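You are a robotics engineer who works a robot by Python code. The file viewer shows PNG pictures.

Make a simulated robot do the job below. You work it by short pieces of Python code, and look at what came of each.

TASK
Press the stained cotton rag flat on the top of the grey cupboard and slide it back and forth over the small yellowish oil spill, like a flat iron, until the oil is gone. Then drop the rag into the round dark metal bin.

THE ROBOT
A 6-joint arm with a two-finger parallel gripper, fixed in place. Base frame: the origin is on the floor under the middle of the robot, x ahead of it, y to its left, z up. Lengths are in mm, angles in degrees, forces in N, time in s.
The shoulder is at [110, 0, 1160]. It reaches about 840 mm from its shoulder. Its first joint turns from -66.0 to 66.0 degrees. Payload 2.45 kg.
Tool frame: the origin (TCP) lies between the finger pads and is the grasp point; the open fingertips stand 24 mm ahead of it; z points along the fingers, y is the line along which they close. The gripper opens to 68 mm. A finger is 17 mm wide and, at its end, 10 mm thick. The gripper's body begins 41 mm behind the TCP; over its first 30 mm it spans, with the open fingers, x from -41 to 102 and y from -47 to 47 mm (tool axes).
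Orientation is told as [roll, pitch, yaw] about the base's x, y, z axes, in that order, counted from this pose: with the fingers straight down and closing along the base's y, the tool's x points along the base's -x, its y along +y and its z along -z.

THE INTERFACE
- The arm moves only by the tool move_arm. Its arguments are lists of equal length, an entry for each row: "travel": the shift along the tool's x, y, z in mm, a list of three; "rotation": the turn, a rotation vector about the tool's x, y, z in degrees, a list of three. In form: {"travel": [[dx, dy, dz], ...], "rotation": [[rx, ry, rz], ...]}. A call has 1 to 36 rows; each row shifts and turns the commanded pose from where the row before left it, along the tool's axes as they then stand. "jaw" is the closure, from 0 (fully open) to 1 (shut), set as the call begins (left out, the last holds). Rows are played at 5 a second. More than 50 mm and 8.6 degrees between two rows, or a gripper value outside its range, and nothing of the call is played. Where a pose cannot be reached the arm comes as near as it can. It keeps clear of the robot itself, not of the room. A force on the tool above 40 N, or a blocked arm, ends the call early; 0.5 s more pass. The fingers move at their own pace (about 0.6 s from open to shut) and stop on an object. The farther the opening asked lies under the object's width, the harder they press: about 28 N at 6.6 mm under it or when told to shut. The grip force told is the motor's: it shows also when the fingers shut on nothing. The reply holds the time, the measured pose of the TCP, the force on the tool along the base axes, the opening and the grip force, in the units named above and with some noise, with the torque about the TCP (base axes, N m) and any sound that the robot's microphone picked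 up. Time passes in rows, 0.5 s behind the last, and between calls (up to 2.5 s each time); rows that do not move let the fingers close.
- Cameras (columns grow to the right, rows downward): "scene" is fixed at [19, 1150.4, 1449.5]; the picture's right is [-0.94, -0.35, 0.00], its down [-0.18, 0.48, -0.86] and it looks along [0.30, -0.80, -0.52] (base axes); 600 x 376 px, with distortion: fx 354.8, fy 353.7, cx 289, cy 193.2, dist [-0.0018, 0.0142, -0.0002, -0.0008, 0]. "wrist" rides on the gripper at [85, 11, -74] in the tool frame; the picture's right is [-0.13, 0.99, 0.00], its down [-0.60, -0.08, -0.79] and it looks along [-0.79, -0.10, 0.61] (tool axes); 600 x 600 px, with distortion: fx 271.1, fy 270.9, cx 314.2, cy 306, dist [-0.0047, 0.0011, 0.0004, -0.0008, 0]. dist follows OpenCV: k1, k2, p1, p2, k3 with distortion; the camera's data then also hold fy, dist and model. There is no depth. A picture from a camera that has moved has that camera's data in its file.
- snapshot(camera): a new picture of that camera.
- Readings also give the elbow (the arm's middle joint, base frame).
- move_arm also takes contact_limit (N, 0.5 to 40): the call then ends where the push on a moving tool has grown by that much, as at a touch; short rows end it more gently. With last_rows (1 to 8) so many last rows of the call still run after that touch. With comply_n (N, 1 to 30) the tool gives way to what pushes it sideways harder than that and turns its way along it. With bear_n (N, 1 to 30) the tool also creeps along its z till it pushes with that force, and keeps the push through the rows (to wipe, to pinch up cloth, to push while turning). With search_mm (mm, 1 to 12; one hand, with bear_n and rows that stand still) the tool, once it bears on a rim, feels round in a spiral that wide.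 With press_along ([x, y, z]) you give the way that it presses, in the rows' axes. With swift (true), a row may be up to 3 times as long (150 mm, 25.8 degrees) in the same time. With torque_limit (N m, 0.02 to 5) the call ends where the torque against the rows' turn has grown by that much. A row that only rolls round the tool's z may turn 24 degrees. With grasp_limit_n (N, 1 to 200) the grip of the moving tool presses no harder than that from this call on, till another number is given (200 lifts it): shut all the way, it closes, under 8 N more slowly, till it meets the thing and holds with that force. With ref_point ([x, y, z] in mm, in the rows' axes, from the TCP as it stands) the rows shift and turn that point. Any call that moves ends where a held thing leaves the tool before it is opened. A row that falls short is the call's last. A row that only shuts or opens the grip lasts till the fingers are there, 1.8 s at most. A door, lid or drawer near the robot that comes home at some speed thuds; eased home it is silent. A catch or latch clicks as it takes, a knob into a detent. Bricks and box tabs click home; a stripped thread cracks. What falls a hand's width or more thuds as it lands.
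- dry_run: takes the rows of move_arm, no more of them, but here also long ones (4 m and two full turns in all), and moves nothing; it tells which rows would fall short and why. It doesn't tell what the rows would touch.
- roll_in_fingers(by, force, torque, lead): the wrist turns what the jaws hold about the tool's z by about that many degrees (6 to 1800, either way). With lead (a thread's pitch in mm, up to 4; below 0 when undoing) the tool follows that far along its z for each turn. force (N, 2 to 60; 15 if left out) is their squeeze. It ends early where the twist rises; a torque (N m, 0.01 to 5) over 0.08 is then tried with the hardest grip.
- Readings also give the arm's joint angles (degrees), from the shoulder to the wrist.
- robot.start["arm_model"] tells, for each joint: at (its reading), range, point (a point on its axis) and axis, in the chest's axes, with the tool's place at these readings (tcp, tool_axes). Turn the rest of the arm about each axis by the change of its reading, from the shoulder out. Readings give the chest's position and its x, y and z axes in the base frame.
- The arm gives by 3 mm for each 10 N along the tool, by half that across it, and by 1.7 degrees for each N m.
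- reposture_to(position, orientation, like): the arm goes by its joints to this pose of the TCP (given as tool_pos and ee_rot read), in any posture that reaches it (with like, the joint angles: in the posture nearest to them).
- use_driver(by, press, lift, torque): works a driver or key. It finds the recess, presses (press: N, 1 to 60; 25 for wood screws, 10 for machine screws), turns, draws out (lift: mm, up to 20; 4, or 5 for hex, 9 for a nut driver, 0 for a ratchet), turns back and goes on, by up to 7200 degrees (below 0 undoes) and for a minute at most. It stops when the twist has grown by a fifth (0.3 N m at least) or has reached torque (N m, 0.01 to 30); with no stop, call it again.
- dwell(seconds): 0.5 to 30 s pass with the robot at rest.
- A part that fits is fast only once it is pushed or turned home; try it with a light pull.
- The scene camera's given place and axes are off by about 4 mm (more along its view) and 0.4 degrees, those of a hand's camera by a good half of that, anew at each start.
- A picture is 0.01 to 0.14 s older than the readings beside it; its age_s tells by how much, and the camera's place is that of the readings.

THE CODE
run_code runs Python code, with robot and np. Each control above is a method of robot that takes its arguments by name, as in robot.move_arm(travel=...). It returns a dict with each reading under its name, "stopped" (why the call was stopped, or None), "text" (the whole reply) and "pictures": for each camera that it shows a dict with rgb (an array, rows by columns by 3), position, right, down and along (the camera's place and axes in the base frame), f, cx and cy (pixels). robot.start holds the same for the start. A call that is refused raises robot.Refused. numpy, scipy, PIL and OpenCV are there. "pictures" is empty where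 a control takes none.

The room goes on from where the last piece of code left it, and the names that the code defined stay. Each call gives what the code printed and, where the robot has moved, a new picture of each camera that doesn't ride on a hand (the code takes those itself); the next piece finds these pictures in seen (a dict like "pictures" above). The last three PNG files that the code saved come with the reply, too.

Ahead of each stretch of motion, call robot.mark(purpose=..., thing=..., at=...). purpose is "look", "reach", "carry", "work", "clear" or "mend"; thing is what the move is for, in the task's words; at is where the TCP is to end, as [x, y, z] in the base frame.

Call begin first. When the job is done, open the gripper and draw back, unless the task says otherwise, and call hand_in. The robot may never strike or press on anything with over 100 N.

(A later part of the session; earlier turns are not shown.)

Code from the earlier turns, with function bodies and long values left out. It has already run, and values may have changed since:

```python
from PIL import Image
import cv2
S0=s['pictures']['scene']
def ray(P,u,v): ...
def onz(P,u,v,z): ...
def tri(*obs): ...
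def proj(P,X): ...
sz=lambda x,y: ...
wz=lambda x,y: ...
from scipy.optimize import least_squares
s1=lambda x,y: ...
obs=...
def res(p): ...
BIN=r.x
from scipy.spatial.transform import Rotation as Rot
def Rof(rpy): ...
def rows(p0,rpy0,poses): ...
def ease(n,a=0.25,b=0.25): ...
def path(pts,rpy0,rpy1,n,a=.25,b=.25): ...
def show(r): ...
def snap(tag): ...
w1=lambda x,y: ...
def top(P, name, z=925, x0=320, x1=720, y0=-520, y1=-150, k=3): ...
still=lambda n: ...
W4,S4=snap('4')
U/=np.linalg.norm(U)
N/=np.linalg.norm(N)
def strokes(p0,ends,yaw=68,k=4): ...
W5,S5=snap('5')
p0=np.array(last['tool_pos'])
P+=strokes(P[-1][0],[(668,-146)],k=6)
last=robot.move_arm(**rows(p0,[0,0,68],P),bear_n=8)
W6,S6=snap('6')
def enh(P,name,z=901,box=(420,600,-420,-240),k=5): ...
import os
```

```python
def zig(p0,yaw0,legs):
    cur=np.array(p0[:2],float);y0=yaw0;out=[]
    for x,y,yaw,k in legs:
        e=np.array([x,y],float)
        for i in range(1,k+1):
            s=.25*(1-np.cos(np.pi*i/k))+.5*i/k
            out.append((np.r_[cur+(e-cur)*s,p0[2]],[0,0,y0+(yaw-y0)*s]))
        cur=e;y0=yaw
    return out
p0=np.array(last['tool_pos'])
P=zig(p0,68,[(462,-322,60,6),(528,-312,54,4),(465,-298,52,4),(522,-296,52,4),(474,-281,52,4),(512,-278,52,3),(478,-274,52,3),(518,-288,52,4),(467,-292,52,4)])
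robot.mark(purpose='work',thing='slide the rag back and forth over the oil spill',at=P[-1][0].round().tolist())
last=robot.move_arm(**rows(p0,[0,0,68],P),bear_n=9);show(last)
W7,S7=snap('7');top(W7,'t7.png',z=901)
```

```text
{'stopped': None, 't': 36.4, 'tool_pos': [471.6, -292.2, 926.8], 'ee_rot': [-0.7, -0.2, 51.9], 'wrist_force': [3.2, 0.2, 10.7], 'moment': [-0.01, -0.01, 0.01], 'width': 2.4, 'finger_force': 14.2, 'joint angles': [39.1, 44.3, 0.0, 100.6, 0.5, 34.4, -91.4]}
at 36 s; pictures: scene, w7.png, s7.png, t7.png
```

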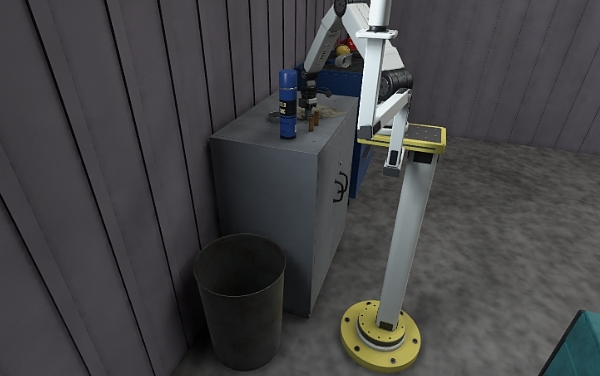

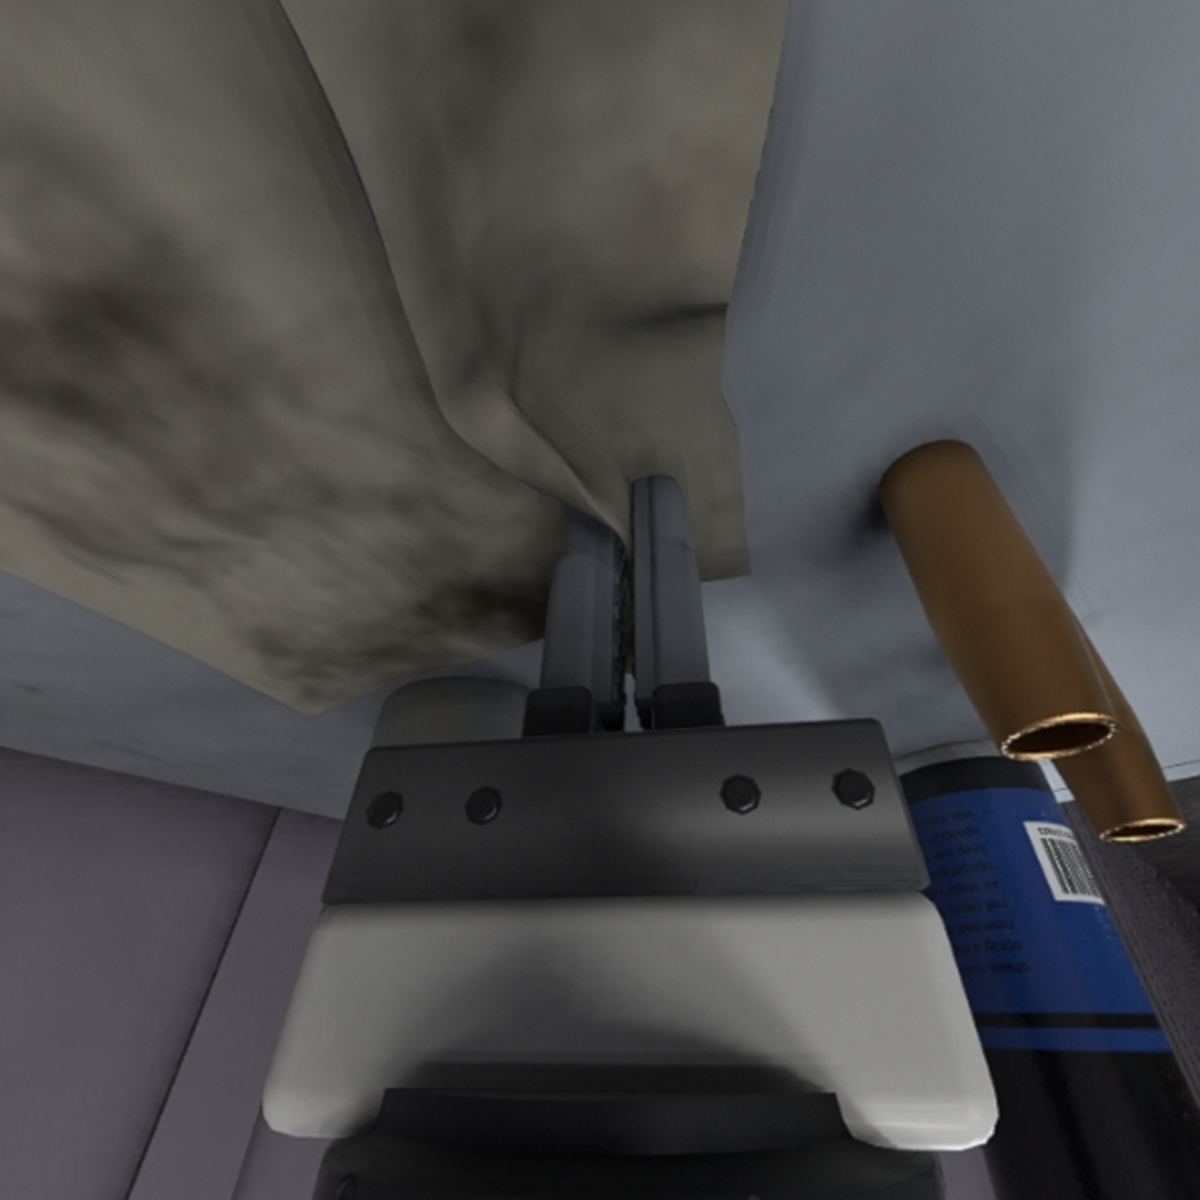

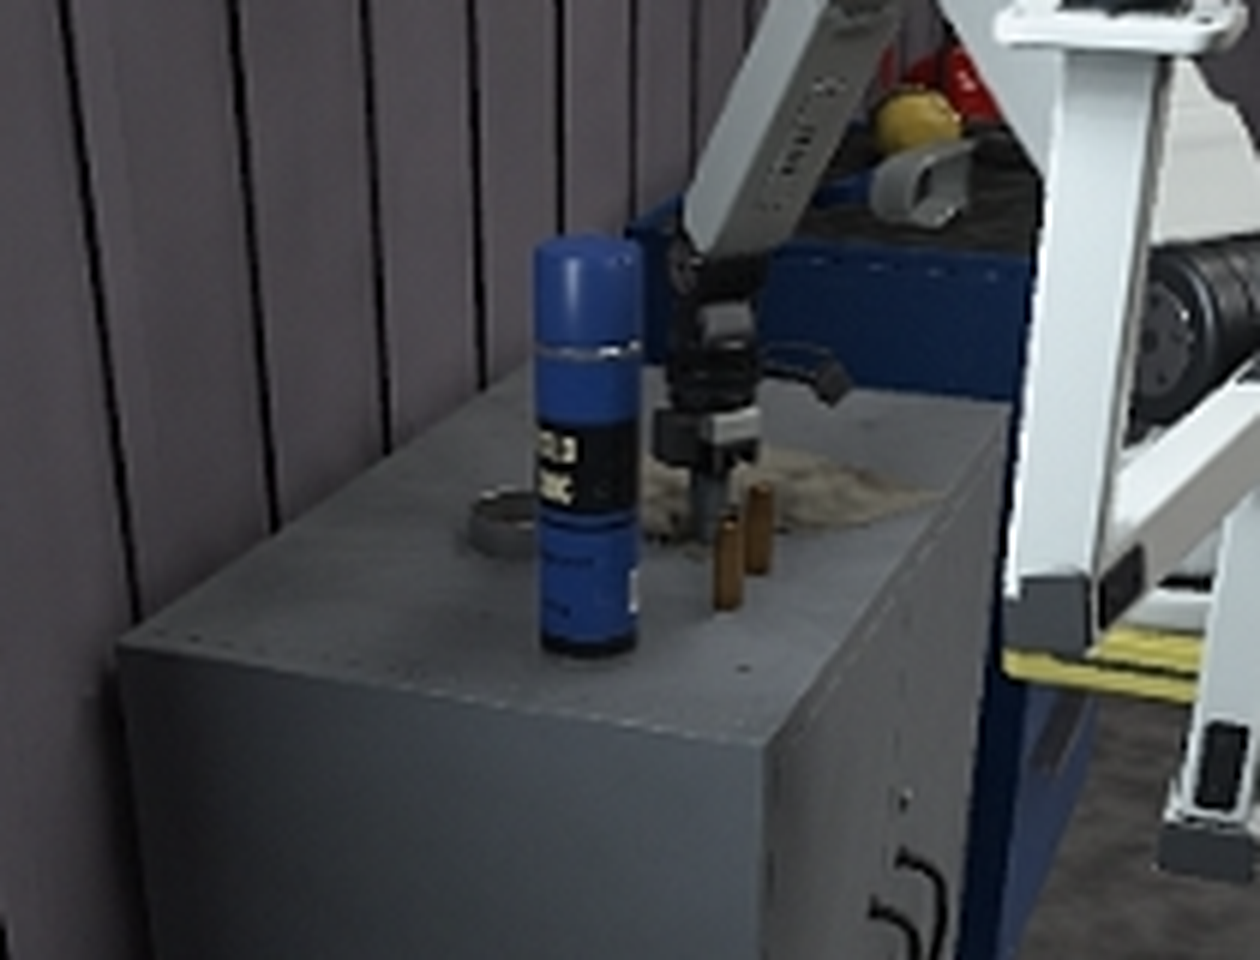

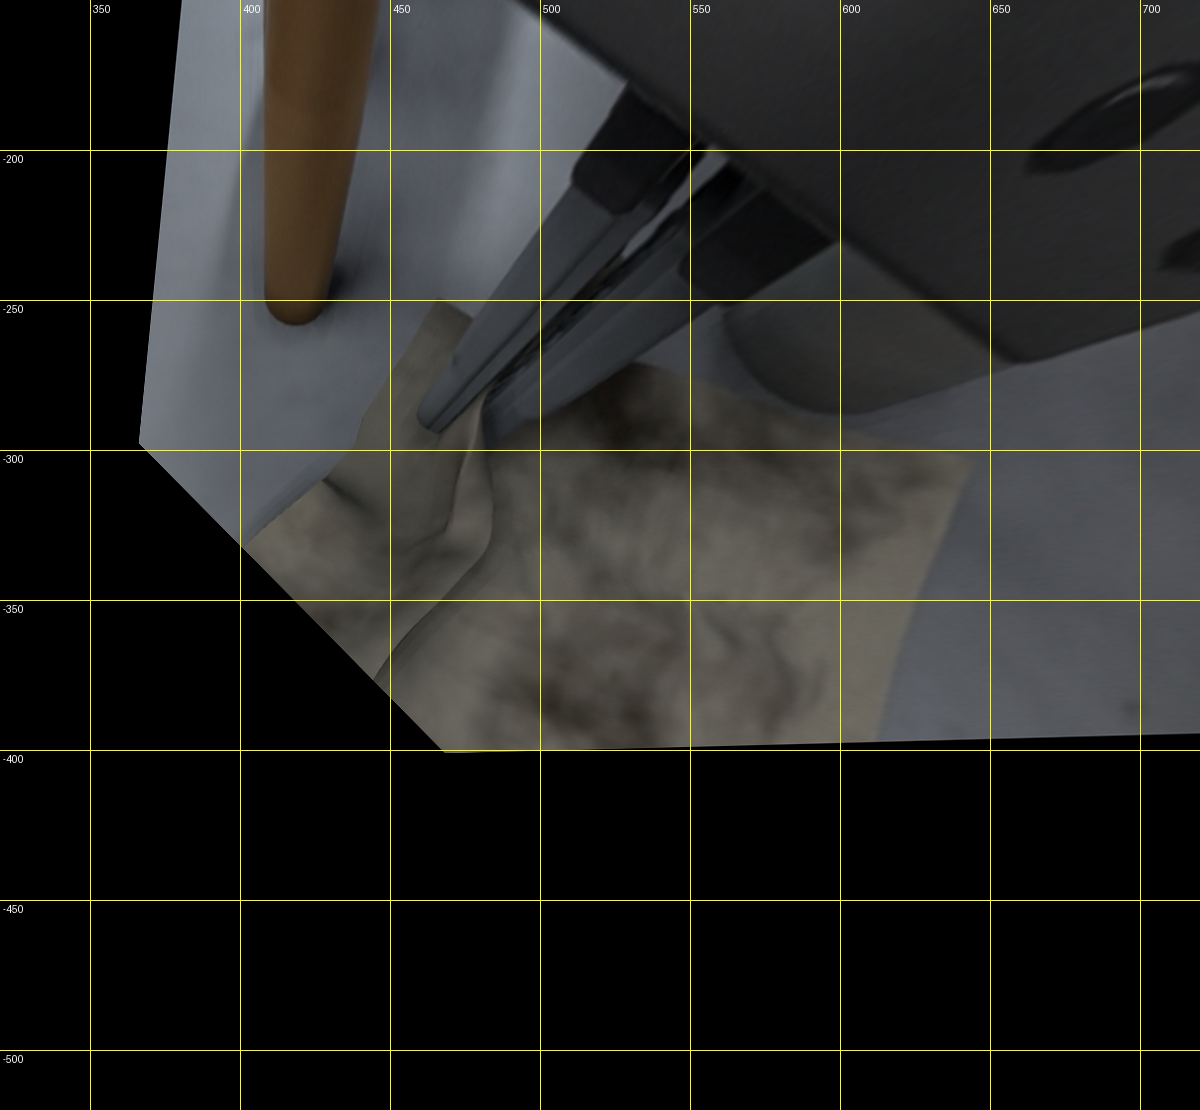

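```python
p0=np.array(last['tool_pos'])
P=zig(p0,52,[(522,-290,52,4),(468,-302,52,4),(528,-308,54,4),(464,-320,56,4),(552,-378,62,7)])
robot.mark(purpose='work',thing='slide the rag back and forth over the oil spill',at=P[-1][0].round().tolist())
last=robot.move_arm(**rows(p0,[0,0,52],P),bear_n=9);show(last)
W8,S8=snap('8');enh(W8,'e8.png');os.remove('tmp.png')
```

```text
{'stopped': None, 't': 41.5, 'tool_pos': [549.1, -375.7, 926.3], 'ee_rot': [-0.2, -0.3, 62.1], 'wrist_force': [-2.8, 2.2, 8.4], 'moment': [0.02, 0.11, -0.01], 'width': 2.4, 'finger_force': 14.4, 'joint angles': [40.8, 60.5, 0.0, 67.6, 0.4, 51.7, -103.1]}
at 42 s; pictures: scene, w8.png, s8.png, e8.png
```

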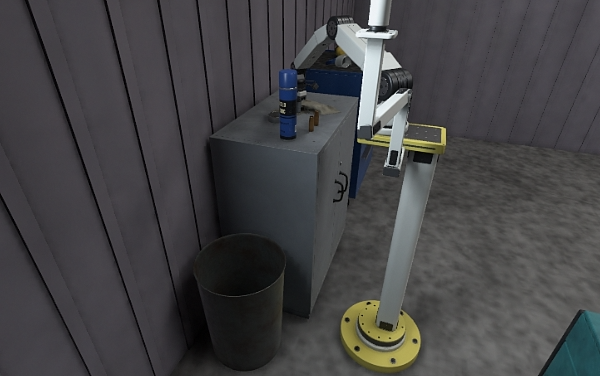

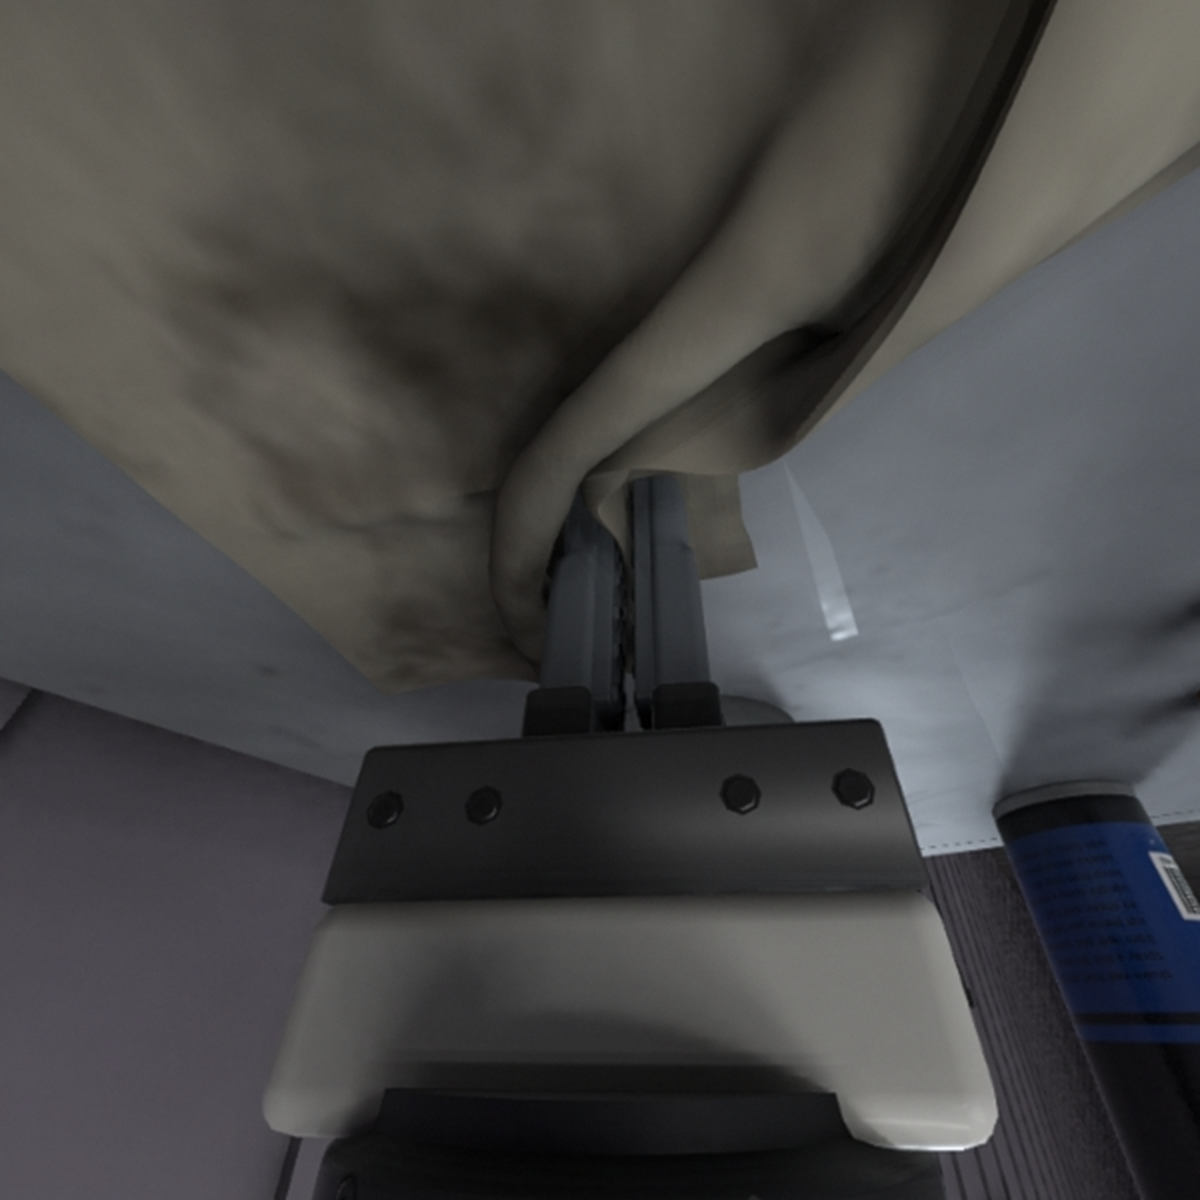

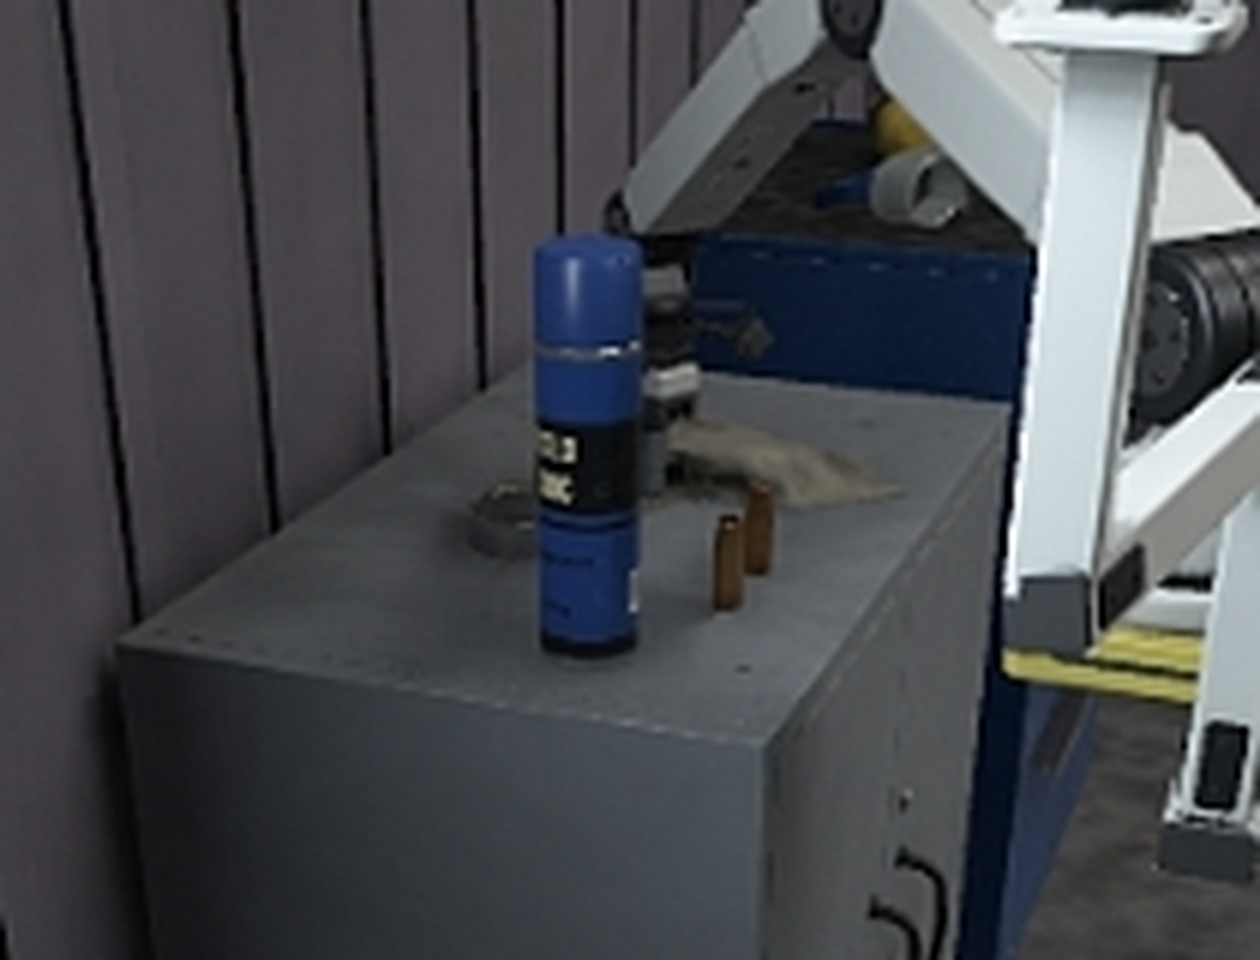

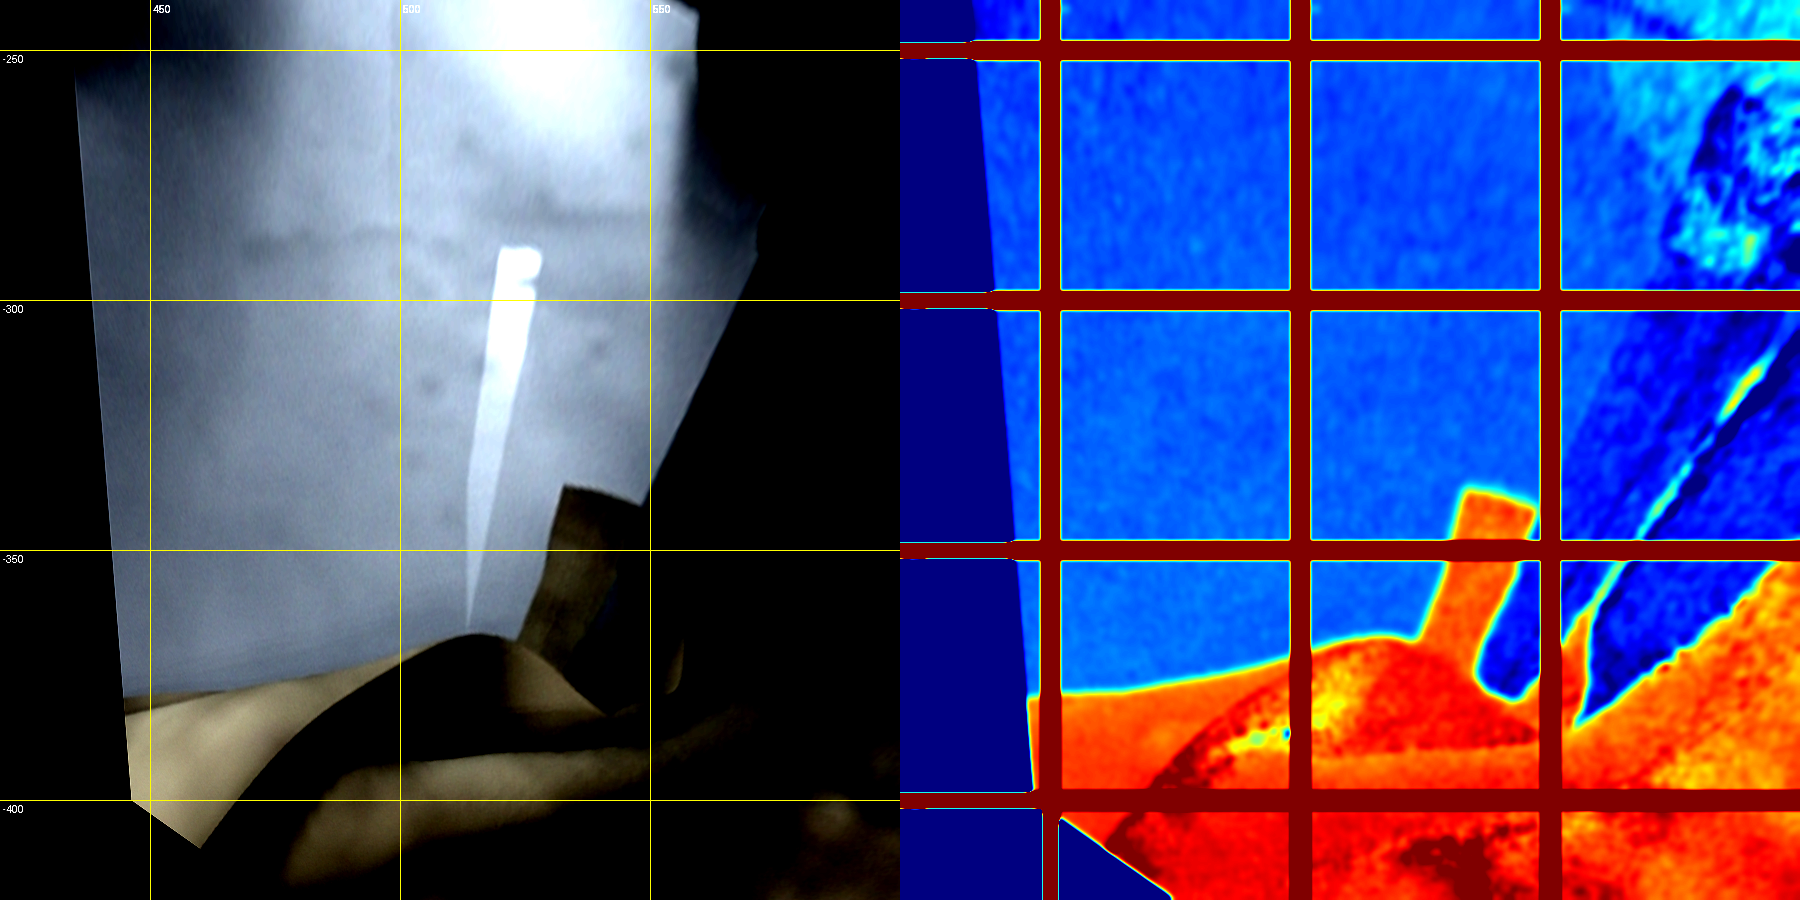

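```python
p0=np.array(last['tool_pos'])
P=zig(p0,62,[(462,-325,56,5),(534,-308,52,4),(464,-295,52,4),(524,-285,52,4),(471,-280,52,3),(532,-295,52,4),(461,-308,54,4),(550,-358,60,7)])
robot.mark(purpose='work',thing='slide the rag back and forth over the oil spill',at=P[-1][0].round().tolist())
last=robot.move_arm(**rows(p0,[0,0,62],P),bear_n=9);show(last)
W9,S9=snap('9');enh(W9,'e9.png');os.remove('tmp.png')
```

```text
{'stopped': None, 't': 49.0, 'tool_pos': [550.3, -360.2, 925.9], 'ee_rot': [0.0, 0.0, 59.9], 'wrist_force': [-2.1, 1.5, 8.6], 'moment': [0.06, 0.09, 0.01], 'width': 2.4, 'finger_force': 15.0, 'joint angles': [39.3, 58.9, 0.0, 70.8, 0.0, 50.3, -99.4]}
at 49 s; pictures: scene, w9.png, s9.png, e9.png
```

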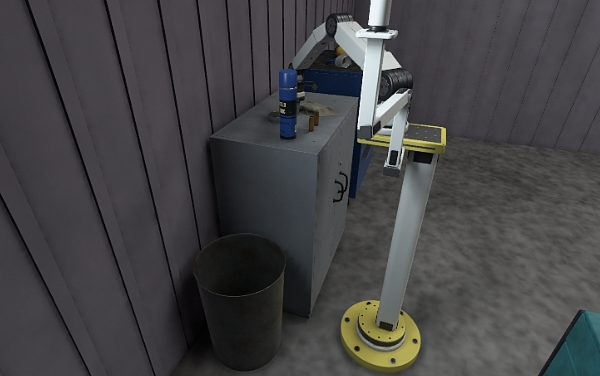

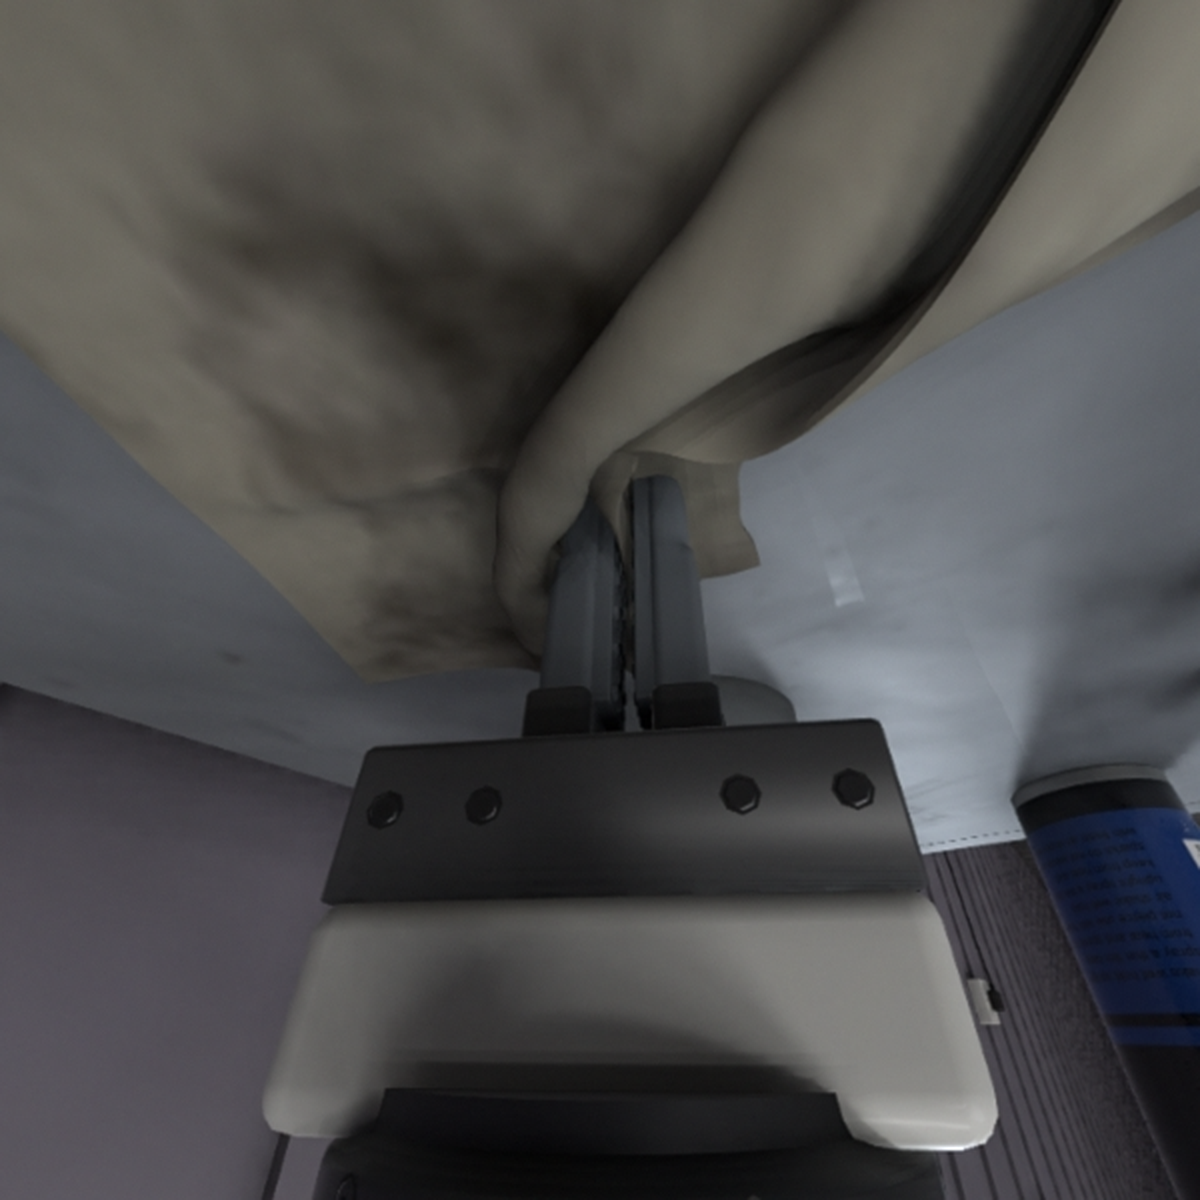

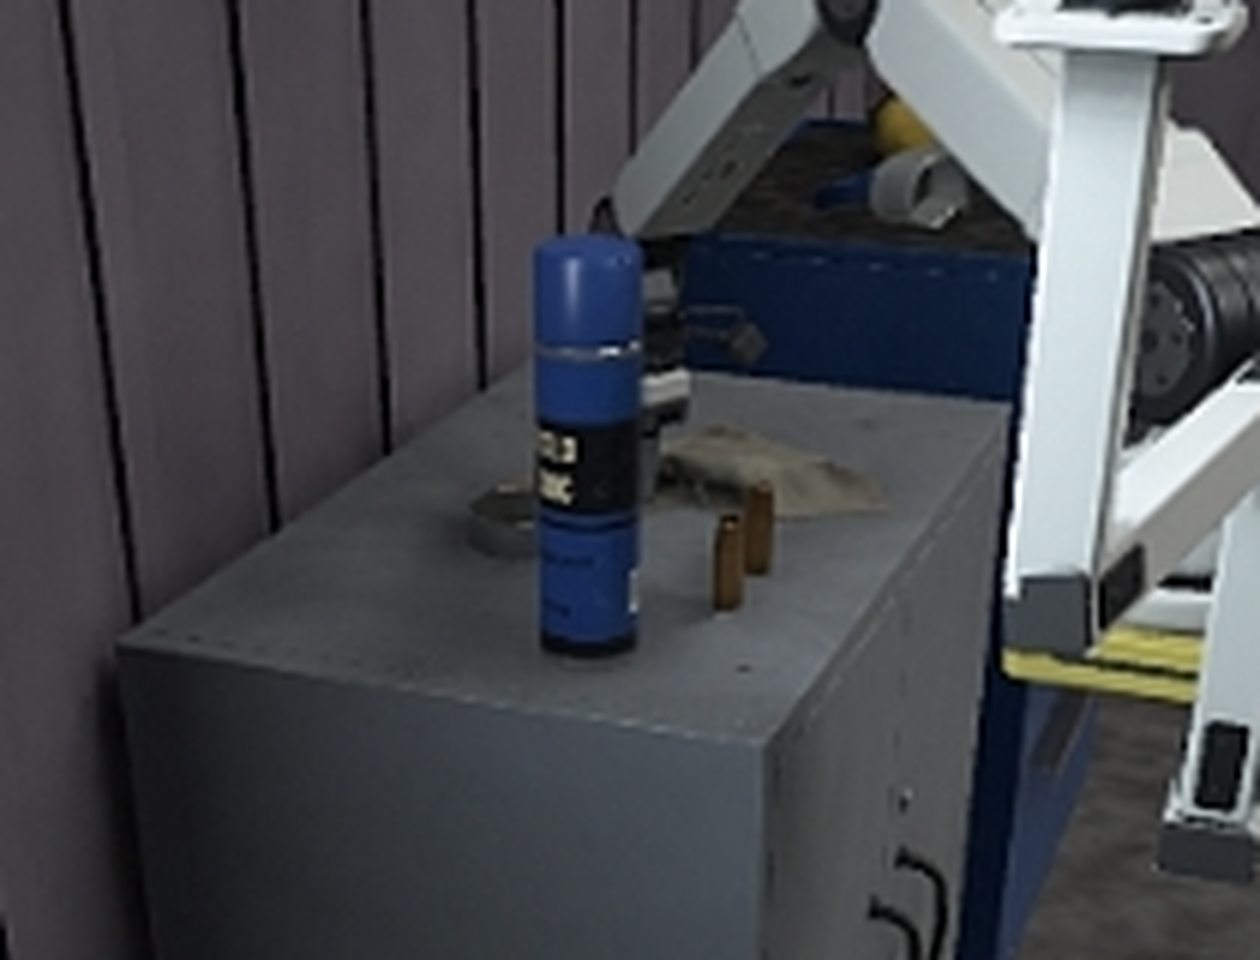

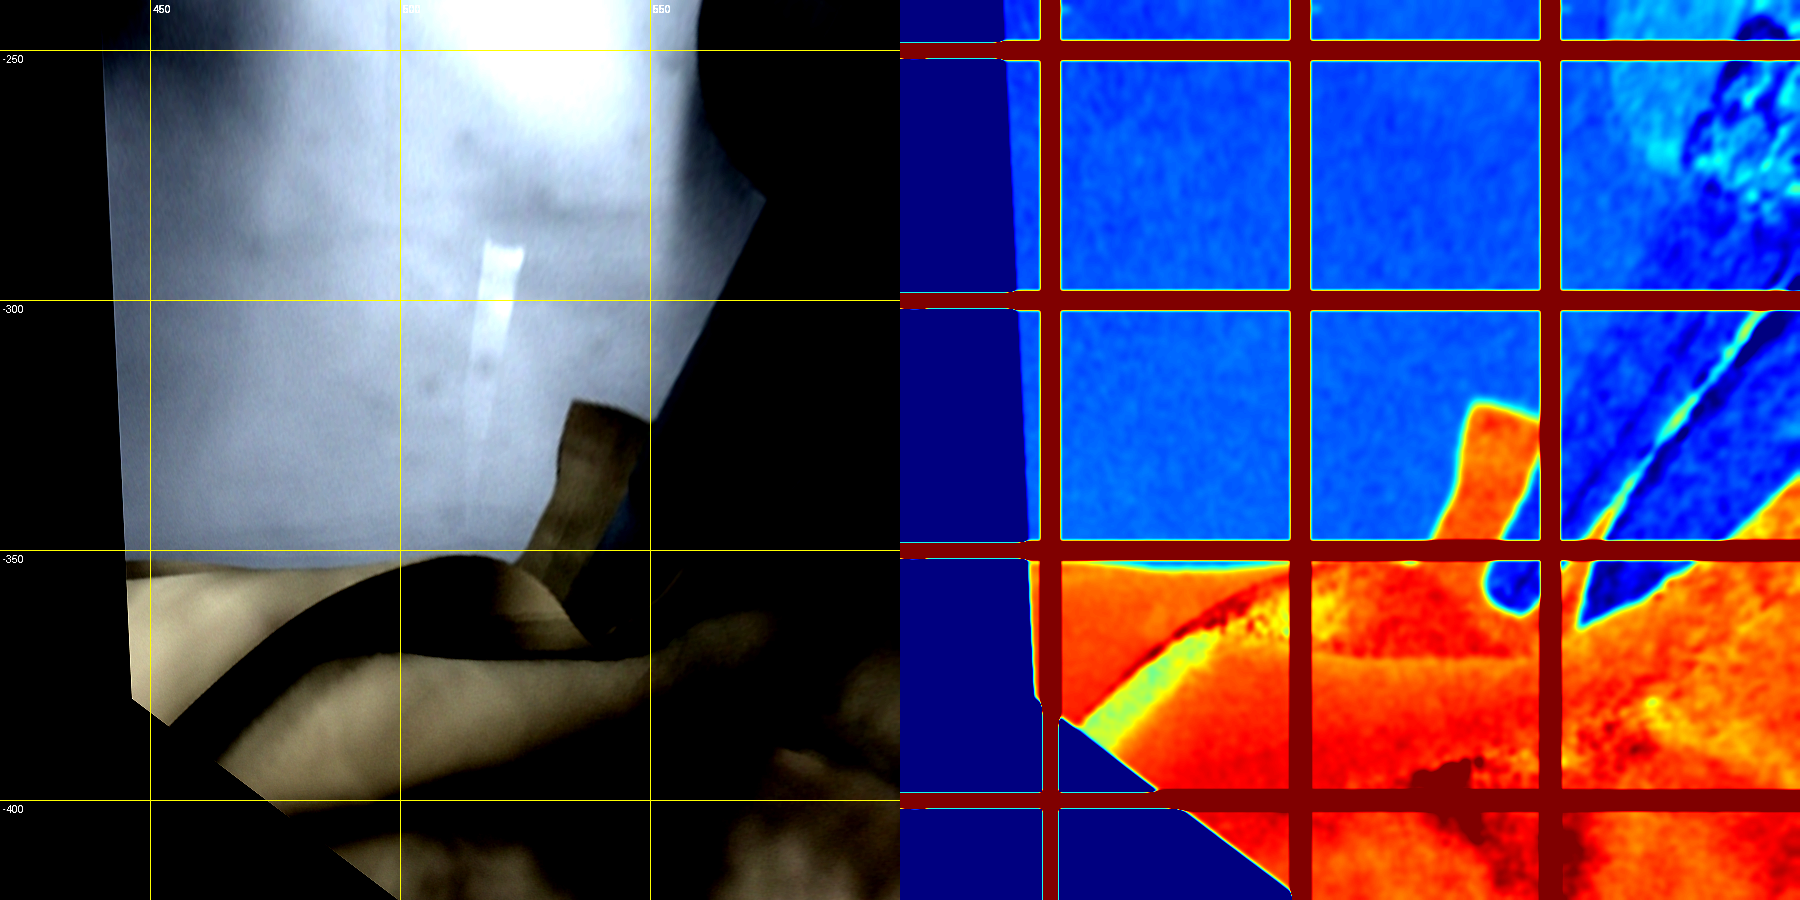

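```python
kn=[((499,-330,900),sz(686,521)),((418.7,-178.6,962.4),sz(729,519)),(onz(*wz(620,595),900),sz(120,645)),(onz(*wz(290,93),900),sz(744,667)),((490.1,-414.3,1047.5),sz(740,300)),((385,-436,901),sz(868,494))]
def corr(p):
    C=dict(S0);R=Rot.from_rotvec(p[:3],degrees=True).as_matrix()
    for k in('right','down','along'):C[k]=R@S0[k]
    C['position']=S0['position']+p[3:];return C
r=least_squares(lambda p:np.r_[np.concatenate([proj(corr(p),X)[0]-o[1:] for X,o in kn])/.7,p[:3]/.4,p[3:]/5],np.zeros(6));print(r.x.round(2),r.fun.round(1))
SC=corr(r.x)
obs2=[((SC,)+o[1:]) if o[0] is S0 else o for o in obs]
r=least_squares(lambda p:[np.linalg.norm(onz(*o,p[2])[:2]-p[:2])-p[3] for o in obs2],BIN);print(r.x.round(),np.round(r.fun));BIN=r.x
print('can top',tri((SC,)+sz(588,245)[1:],wz(210,645)))
p0=np.array(last['tool_pos'])
PL=path([p0,(545,-368,1050),(530,-375,1200),(530,-360,1290)],[0,0,60],[0,0,50],13,.3,.3)
PC=path([PL[-1][0],(590,-220,1312),(628,-70,1312),(610,90,1290),(BIN[0]+5,BIN[1]-15,1180),(BIN[0],BIN[1],1000),(BIN[0],BIN[1],780)],[0,0,50],[0,0,30],32,.2,.25)
print(robot.dry_run(**rows(p0,[0,0,60],PL+PC[1::2]))['text'])
```

```text
[ 0.5   0.12  0.17 -0.49  0.98 -2.46] [ 0.   0.3  0.3 -0.1 -0.  -0.3  0.5  0.3 -0.8 -0.2 -0.1  0.3  1.2  0.3
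  0.4 -0.1  0.2 -0.5]
[564. 237. 490. 179.] [ 1. -0.  6.  3. -5. -1. -4. -0.  1.  2.  2. -1.  5.  3. -1. -3. -3. -1.
 -2.  0.  1.]
can top (array([ 478.4,  -71.3, 1157.3]), [2.0, 2.0])
every row is in reach
at 49 s; pictures: scene
```

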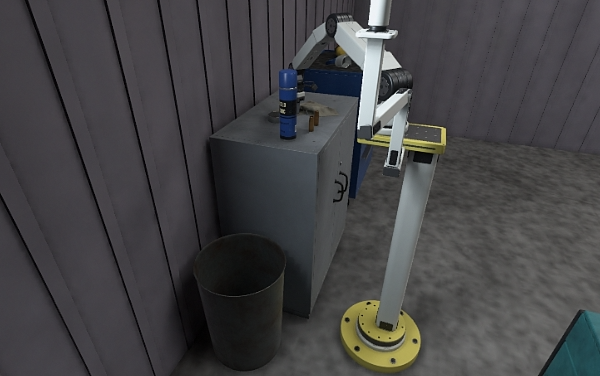

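```python
robot.mark(purpose='carry',thing='rag to the round dark metal bin',at=[564,237,780])
last=robot.move_arm(**rows(p0,[0,0,60],PL));show(last)
W10,S10=snap('10')
```

```text
{'stopped': None, 't': 52.1, 'tool_pos': [526.8, -358.8, 1286.5], 'ee_rot': [-0.2, -0.2, 50.0], 'wrist_force': [0.4, -0.5, -0.1], 'moment': [0.01, -0.02, 0.02], 'width': 2.4, 'finger_force': 14.1, 'joint angles': [40.7, 36.5, 0.0, 47.1, 0.2, 96.2, -90.6]}
at 52 s; pictures: scene, w10.png, s10.png
```

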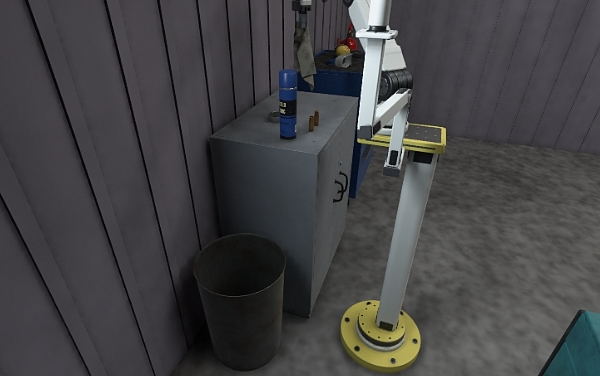

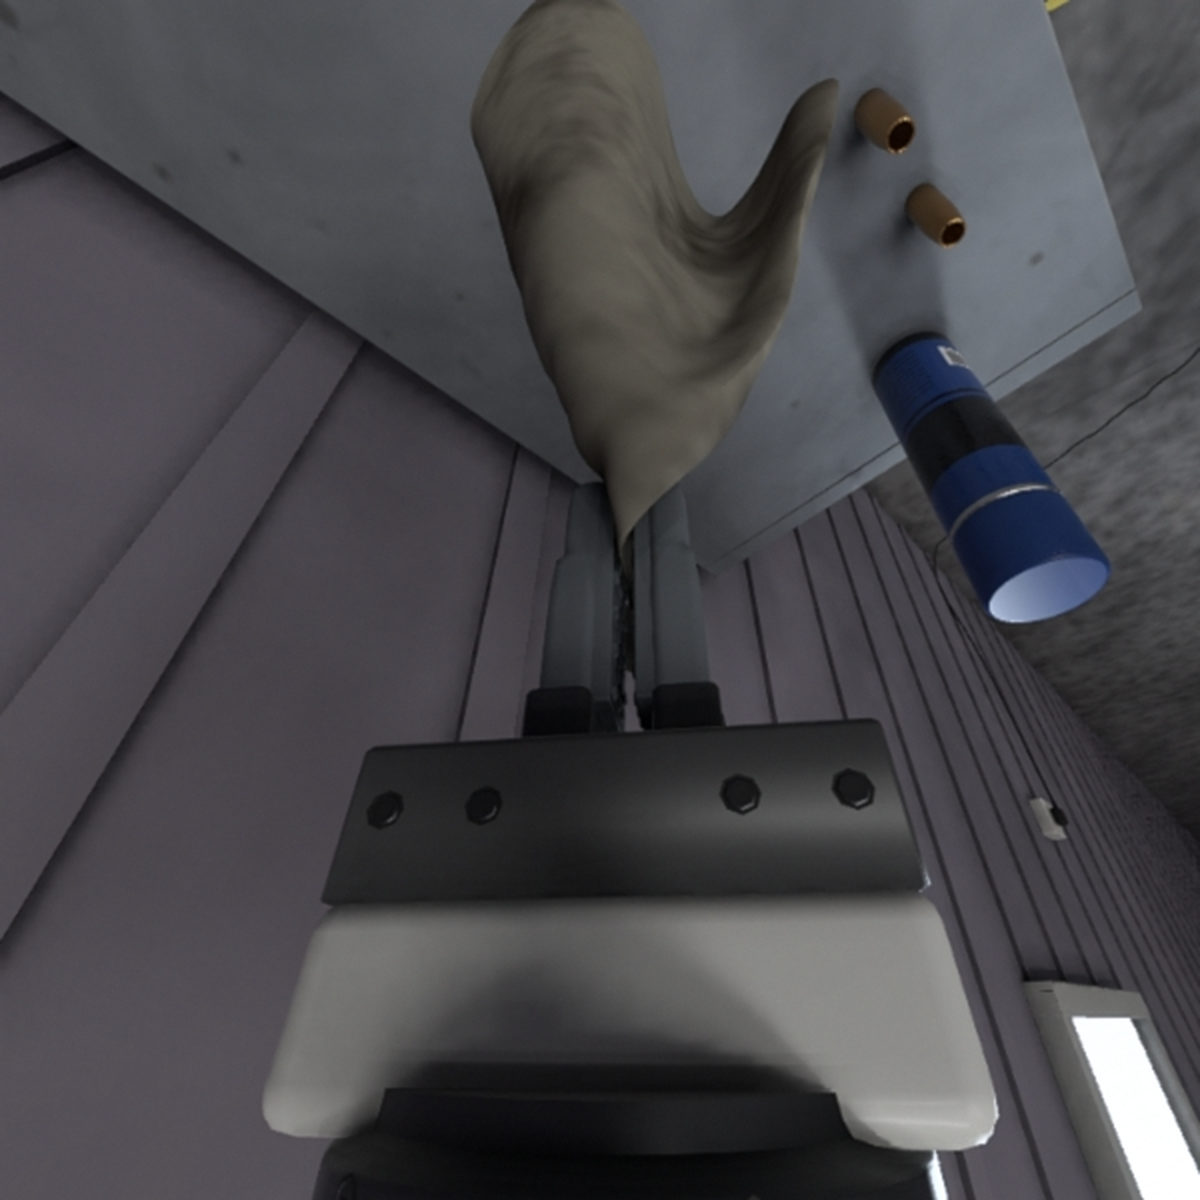

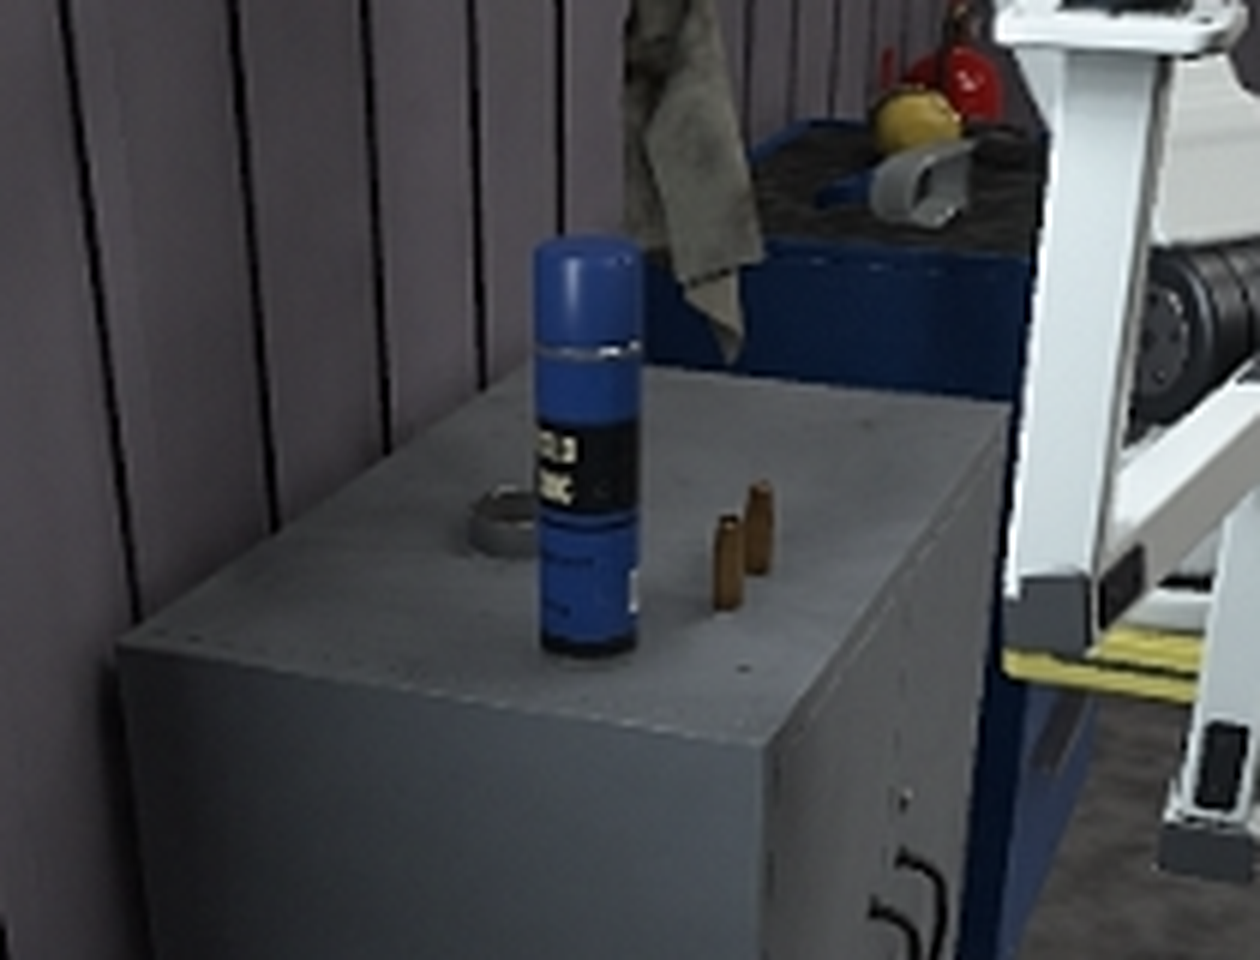

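```python
p0=np.array(last['tool_pos'])
PC=path([p0,(596,-220,1305),(634,-70,1305),(615,90,1285),(574,220,1170),(568,240,1000),(568,240,700)],[0,0,50],[0,0,50],34,.18,.22)
rw=rows(p0,last['ee_rot'],PC);print(max(np.linalg.norm(rw['travel'],axis=1)))
d=robot.dry_run(**rw)['text'];print(d)
if 'every row is in reach' in d:
    robot.mark(purpose='carry',thing='rag to the round dark metal bin',at=[568,240,700])
    last=robot.move_arm(**rw);show(last)
    W11,S11=snap('11')
    Image.fromarray(S11['rgb']).crop((150,120,350,376)).resize((800,1024),Image.LANCZOS).save('s11.png')
```

```text
46.81832058072993
every row is in reach
{'stopped': None, 't': 62.3, 'tool_pos': [568.5, 239.7, 698.6], 'ee_rot': [0.1, 0.2, 49.9], 'wrist_force': [-0.1, 0.0, 0.2], 'moment': [-0.01, -0.02, 0.0], 'width': 2.4, 'finger_force': 14.7, 'joint angles': [-27.6, 85.7, 0.0, 63.5, 0.1, 31.0, -22.5]}
at 62 s; pictures: scene, w11.png, s11.png
```

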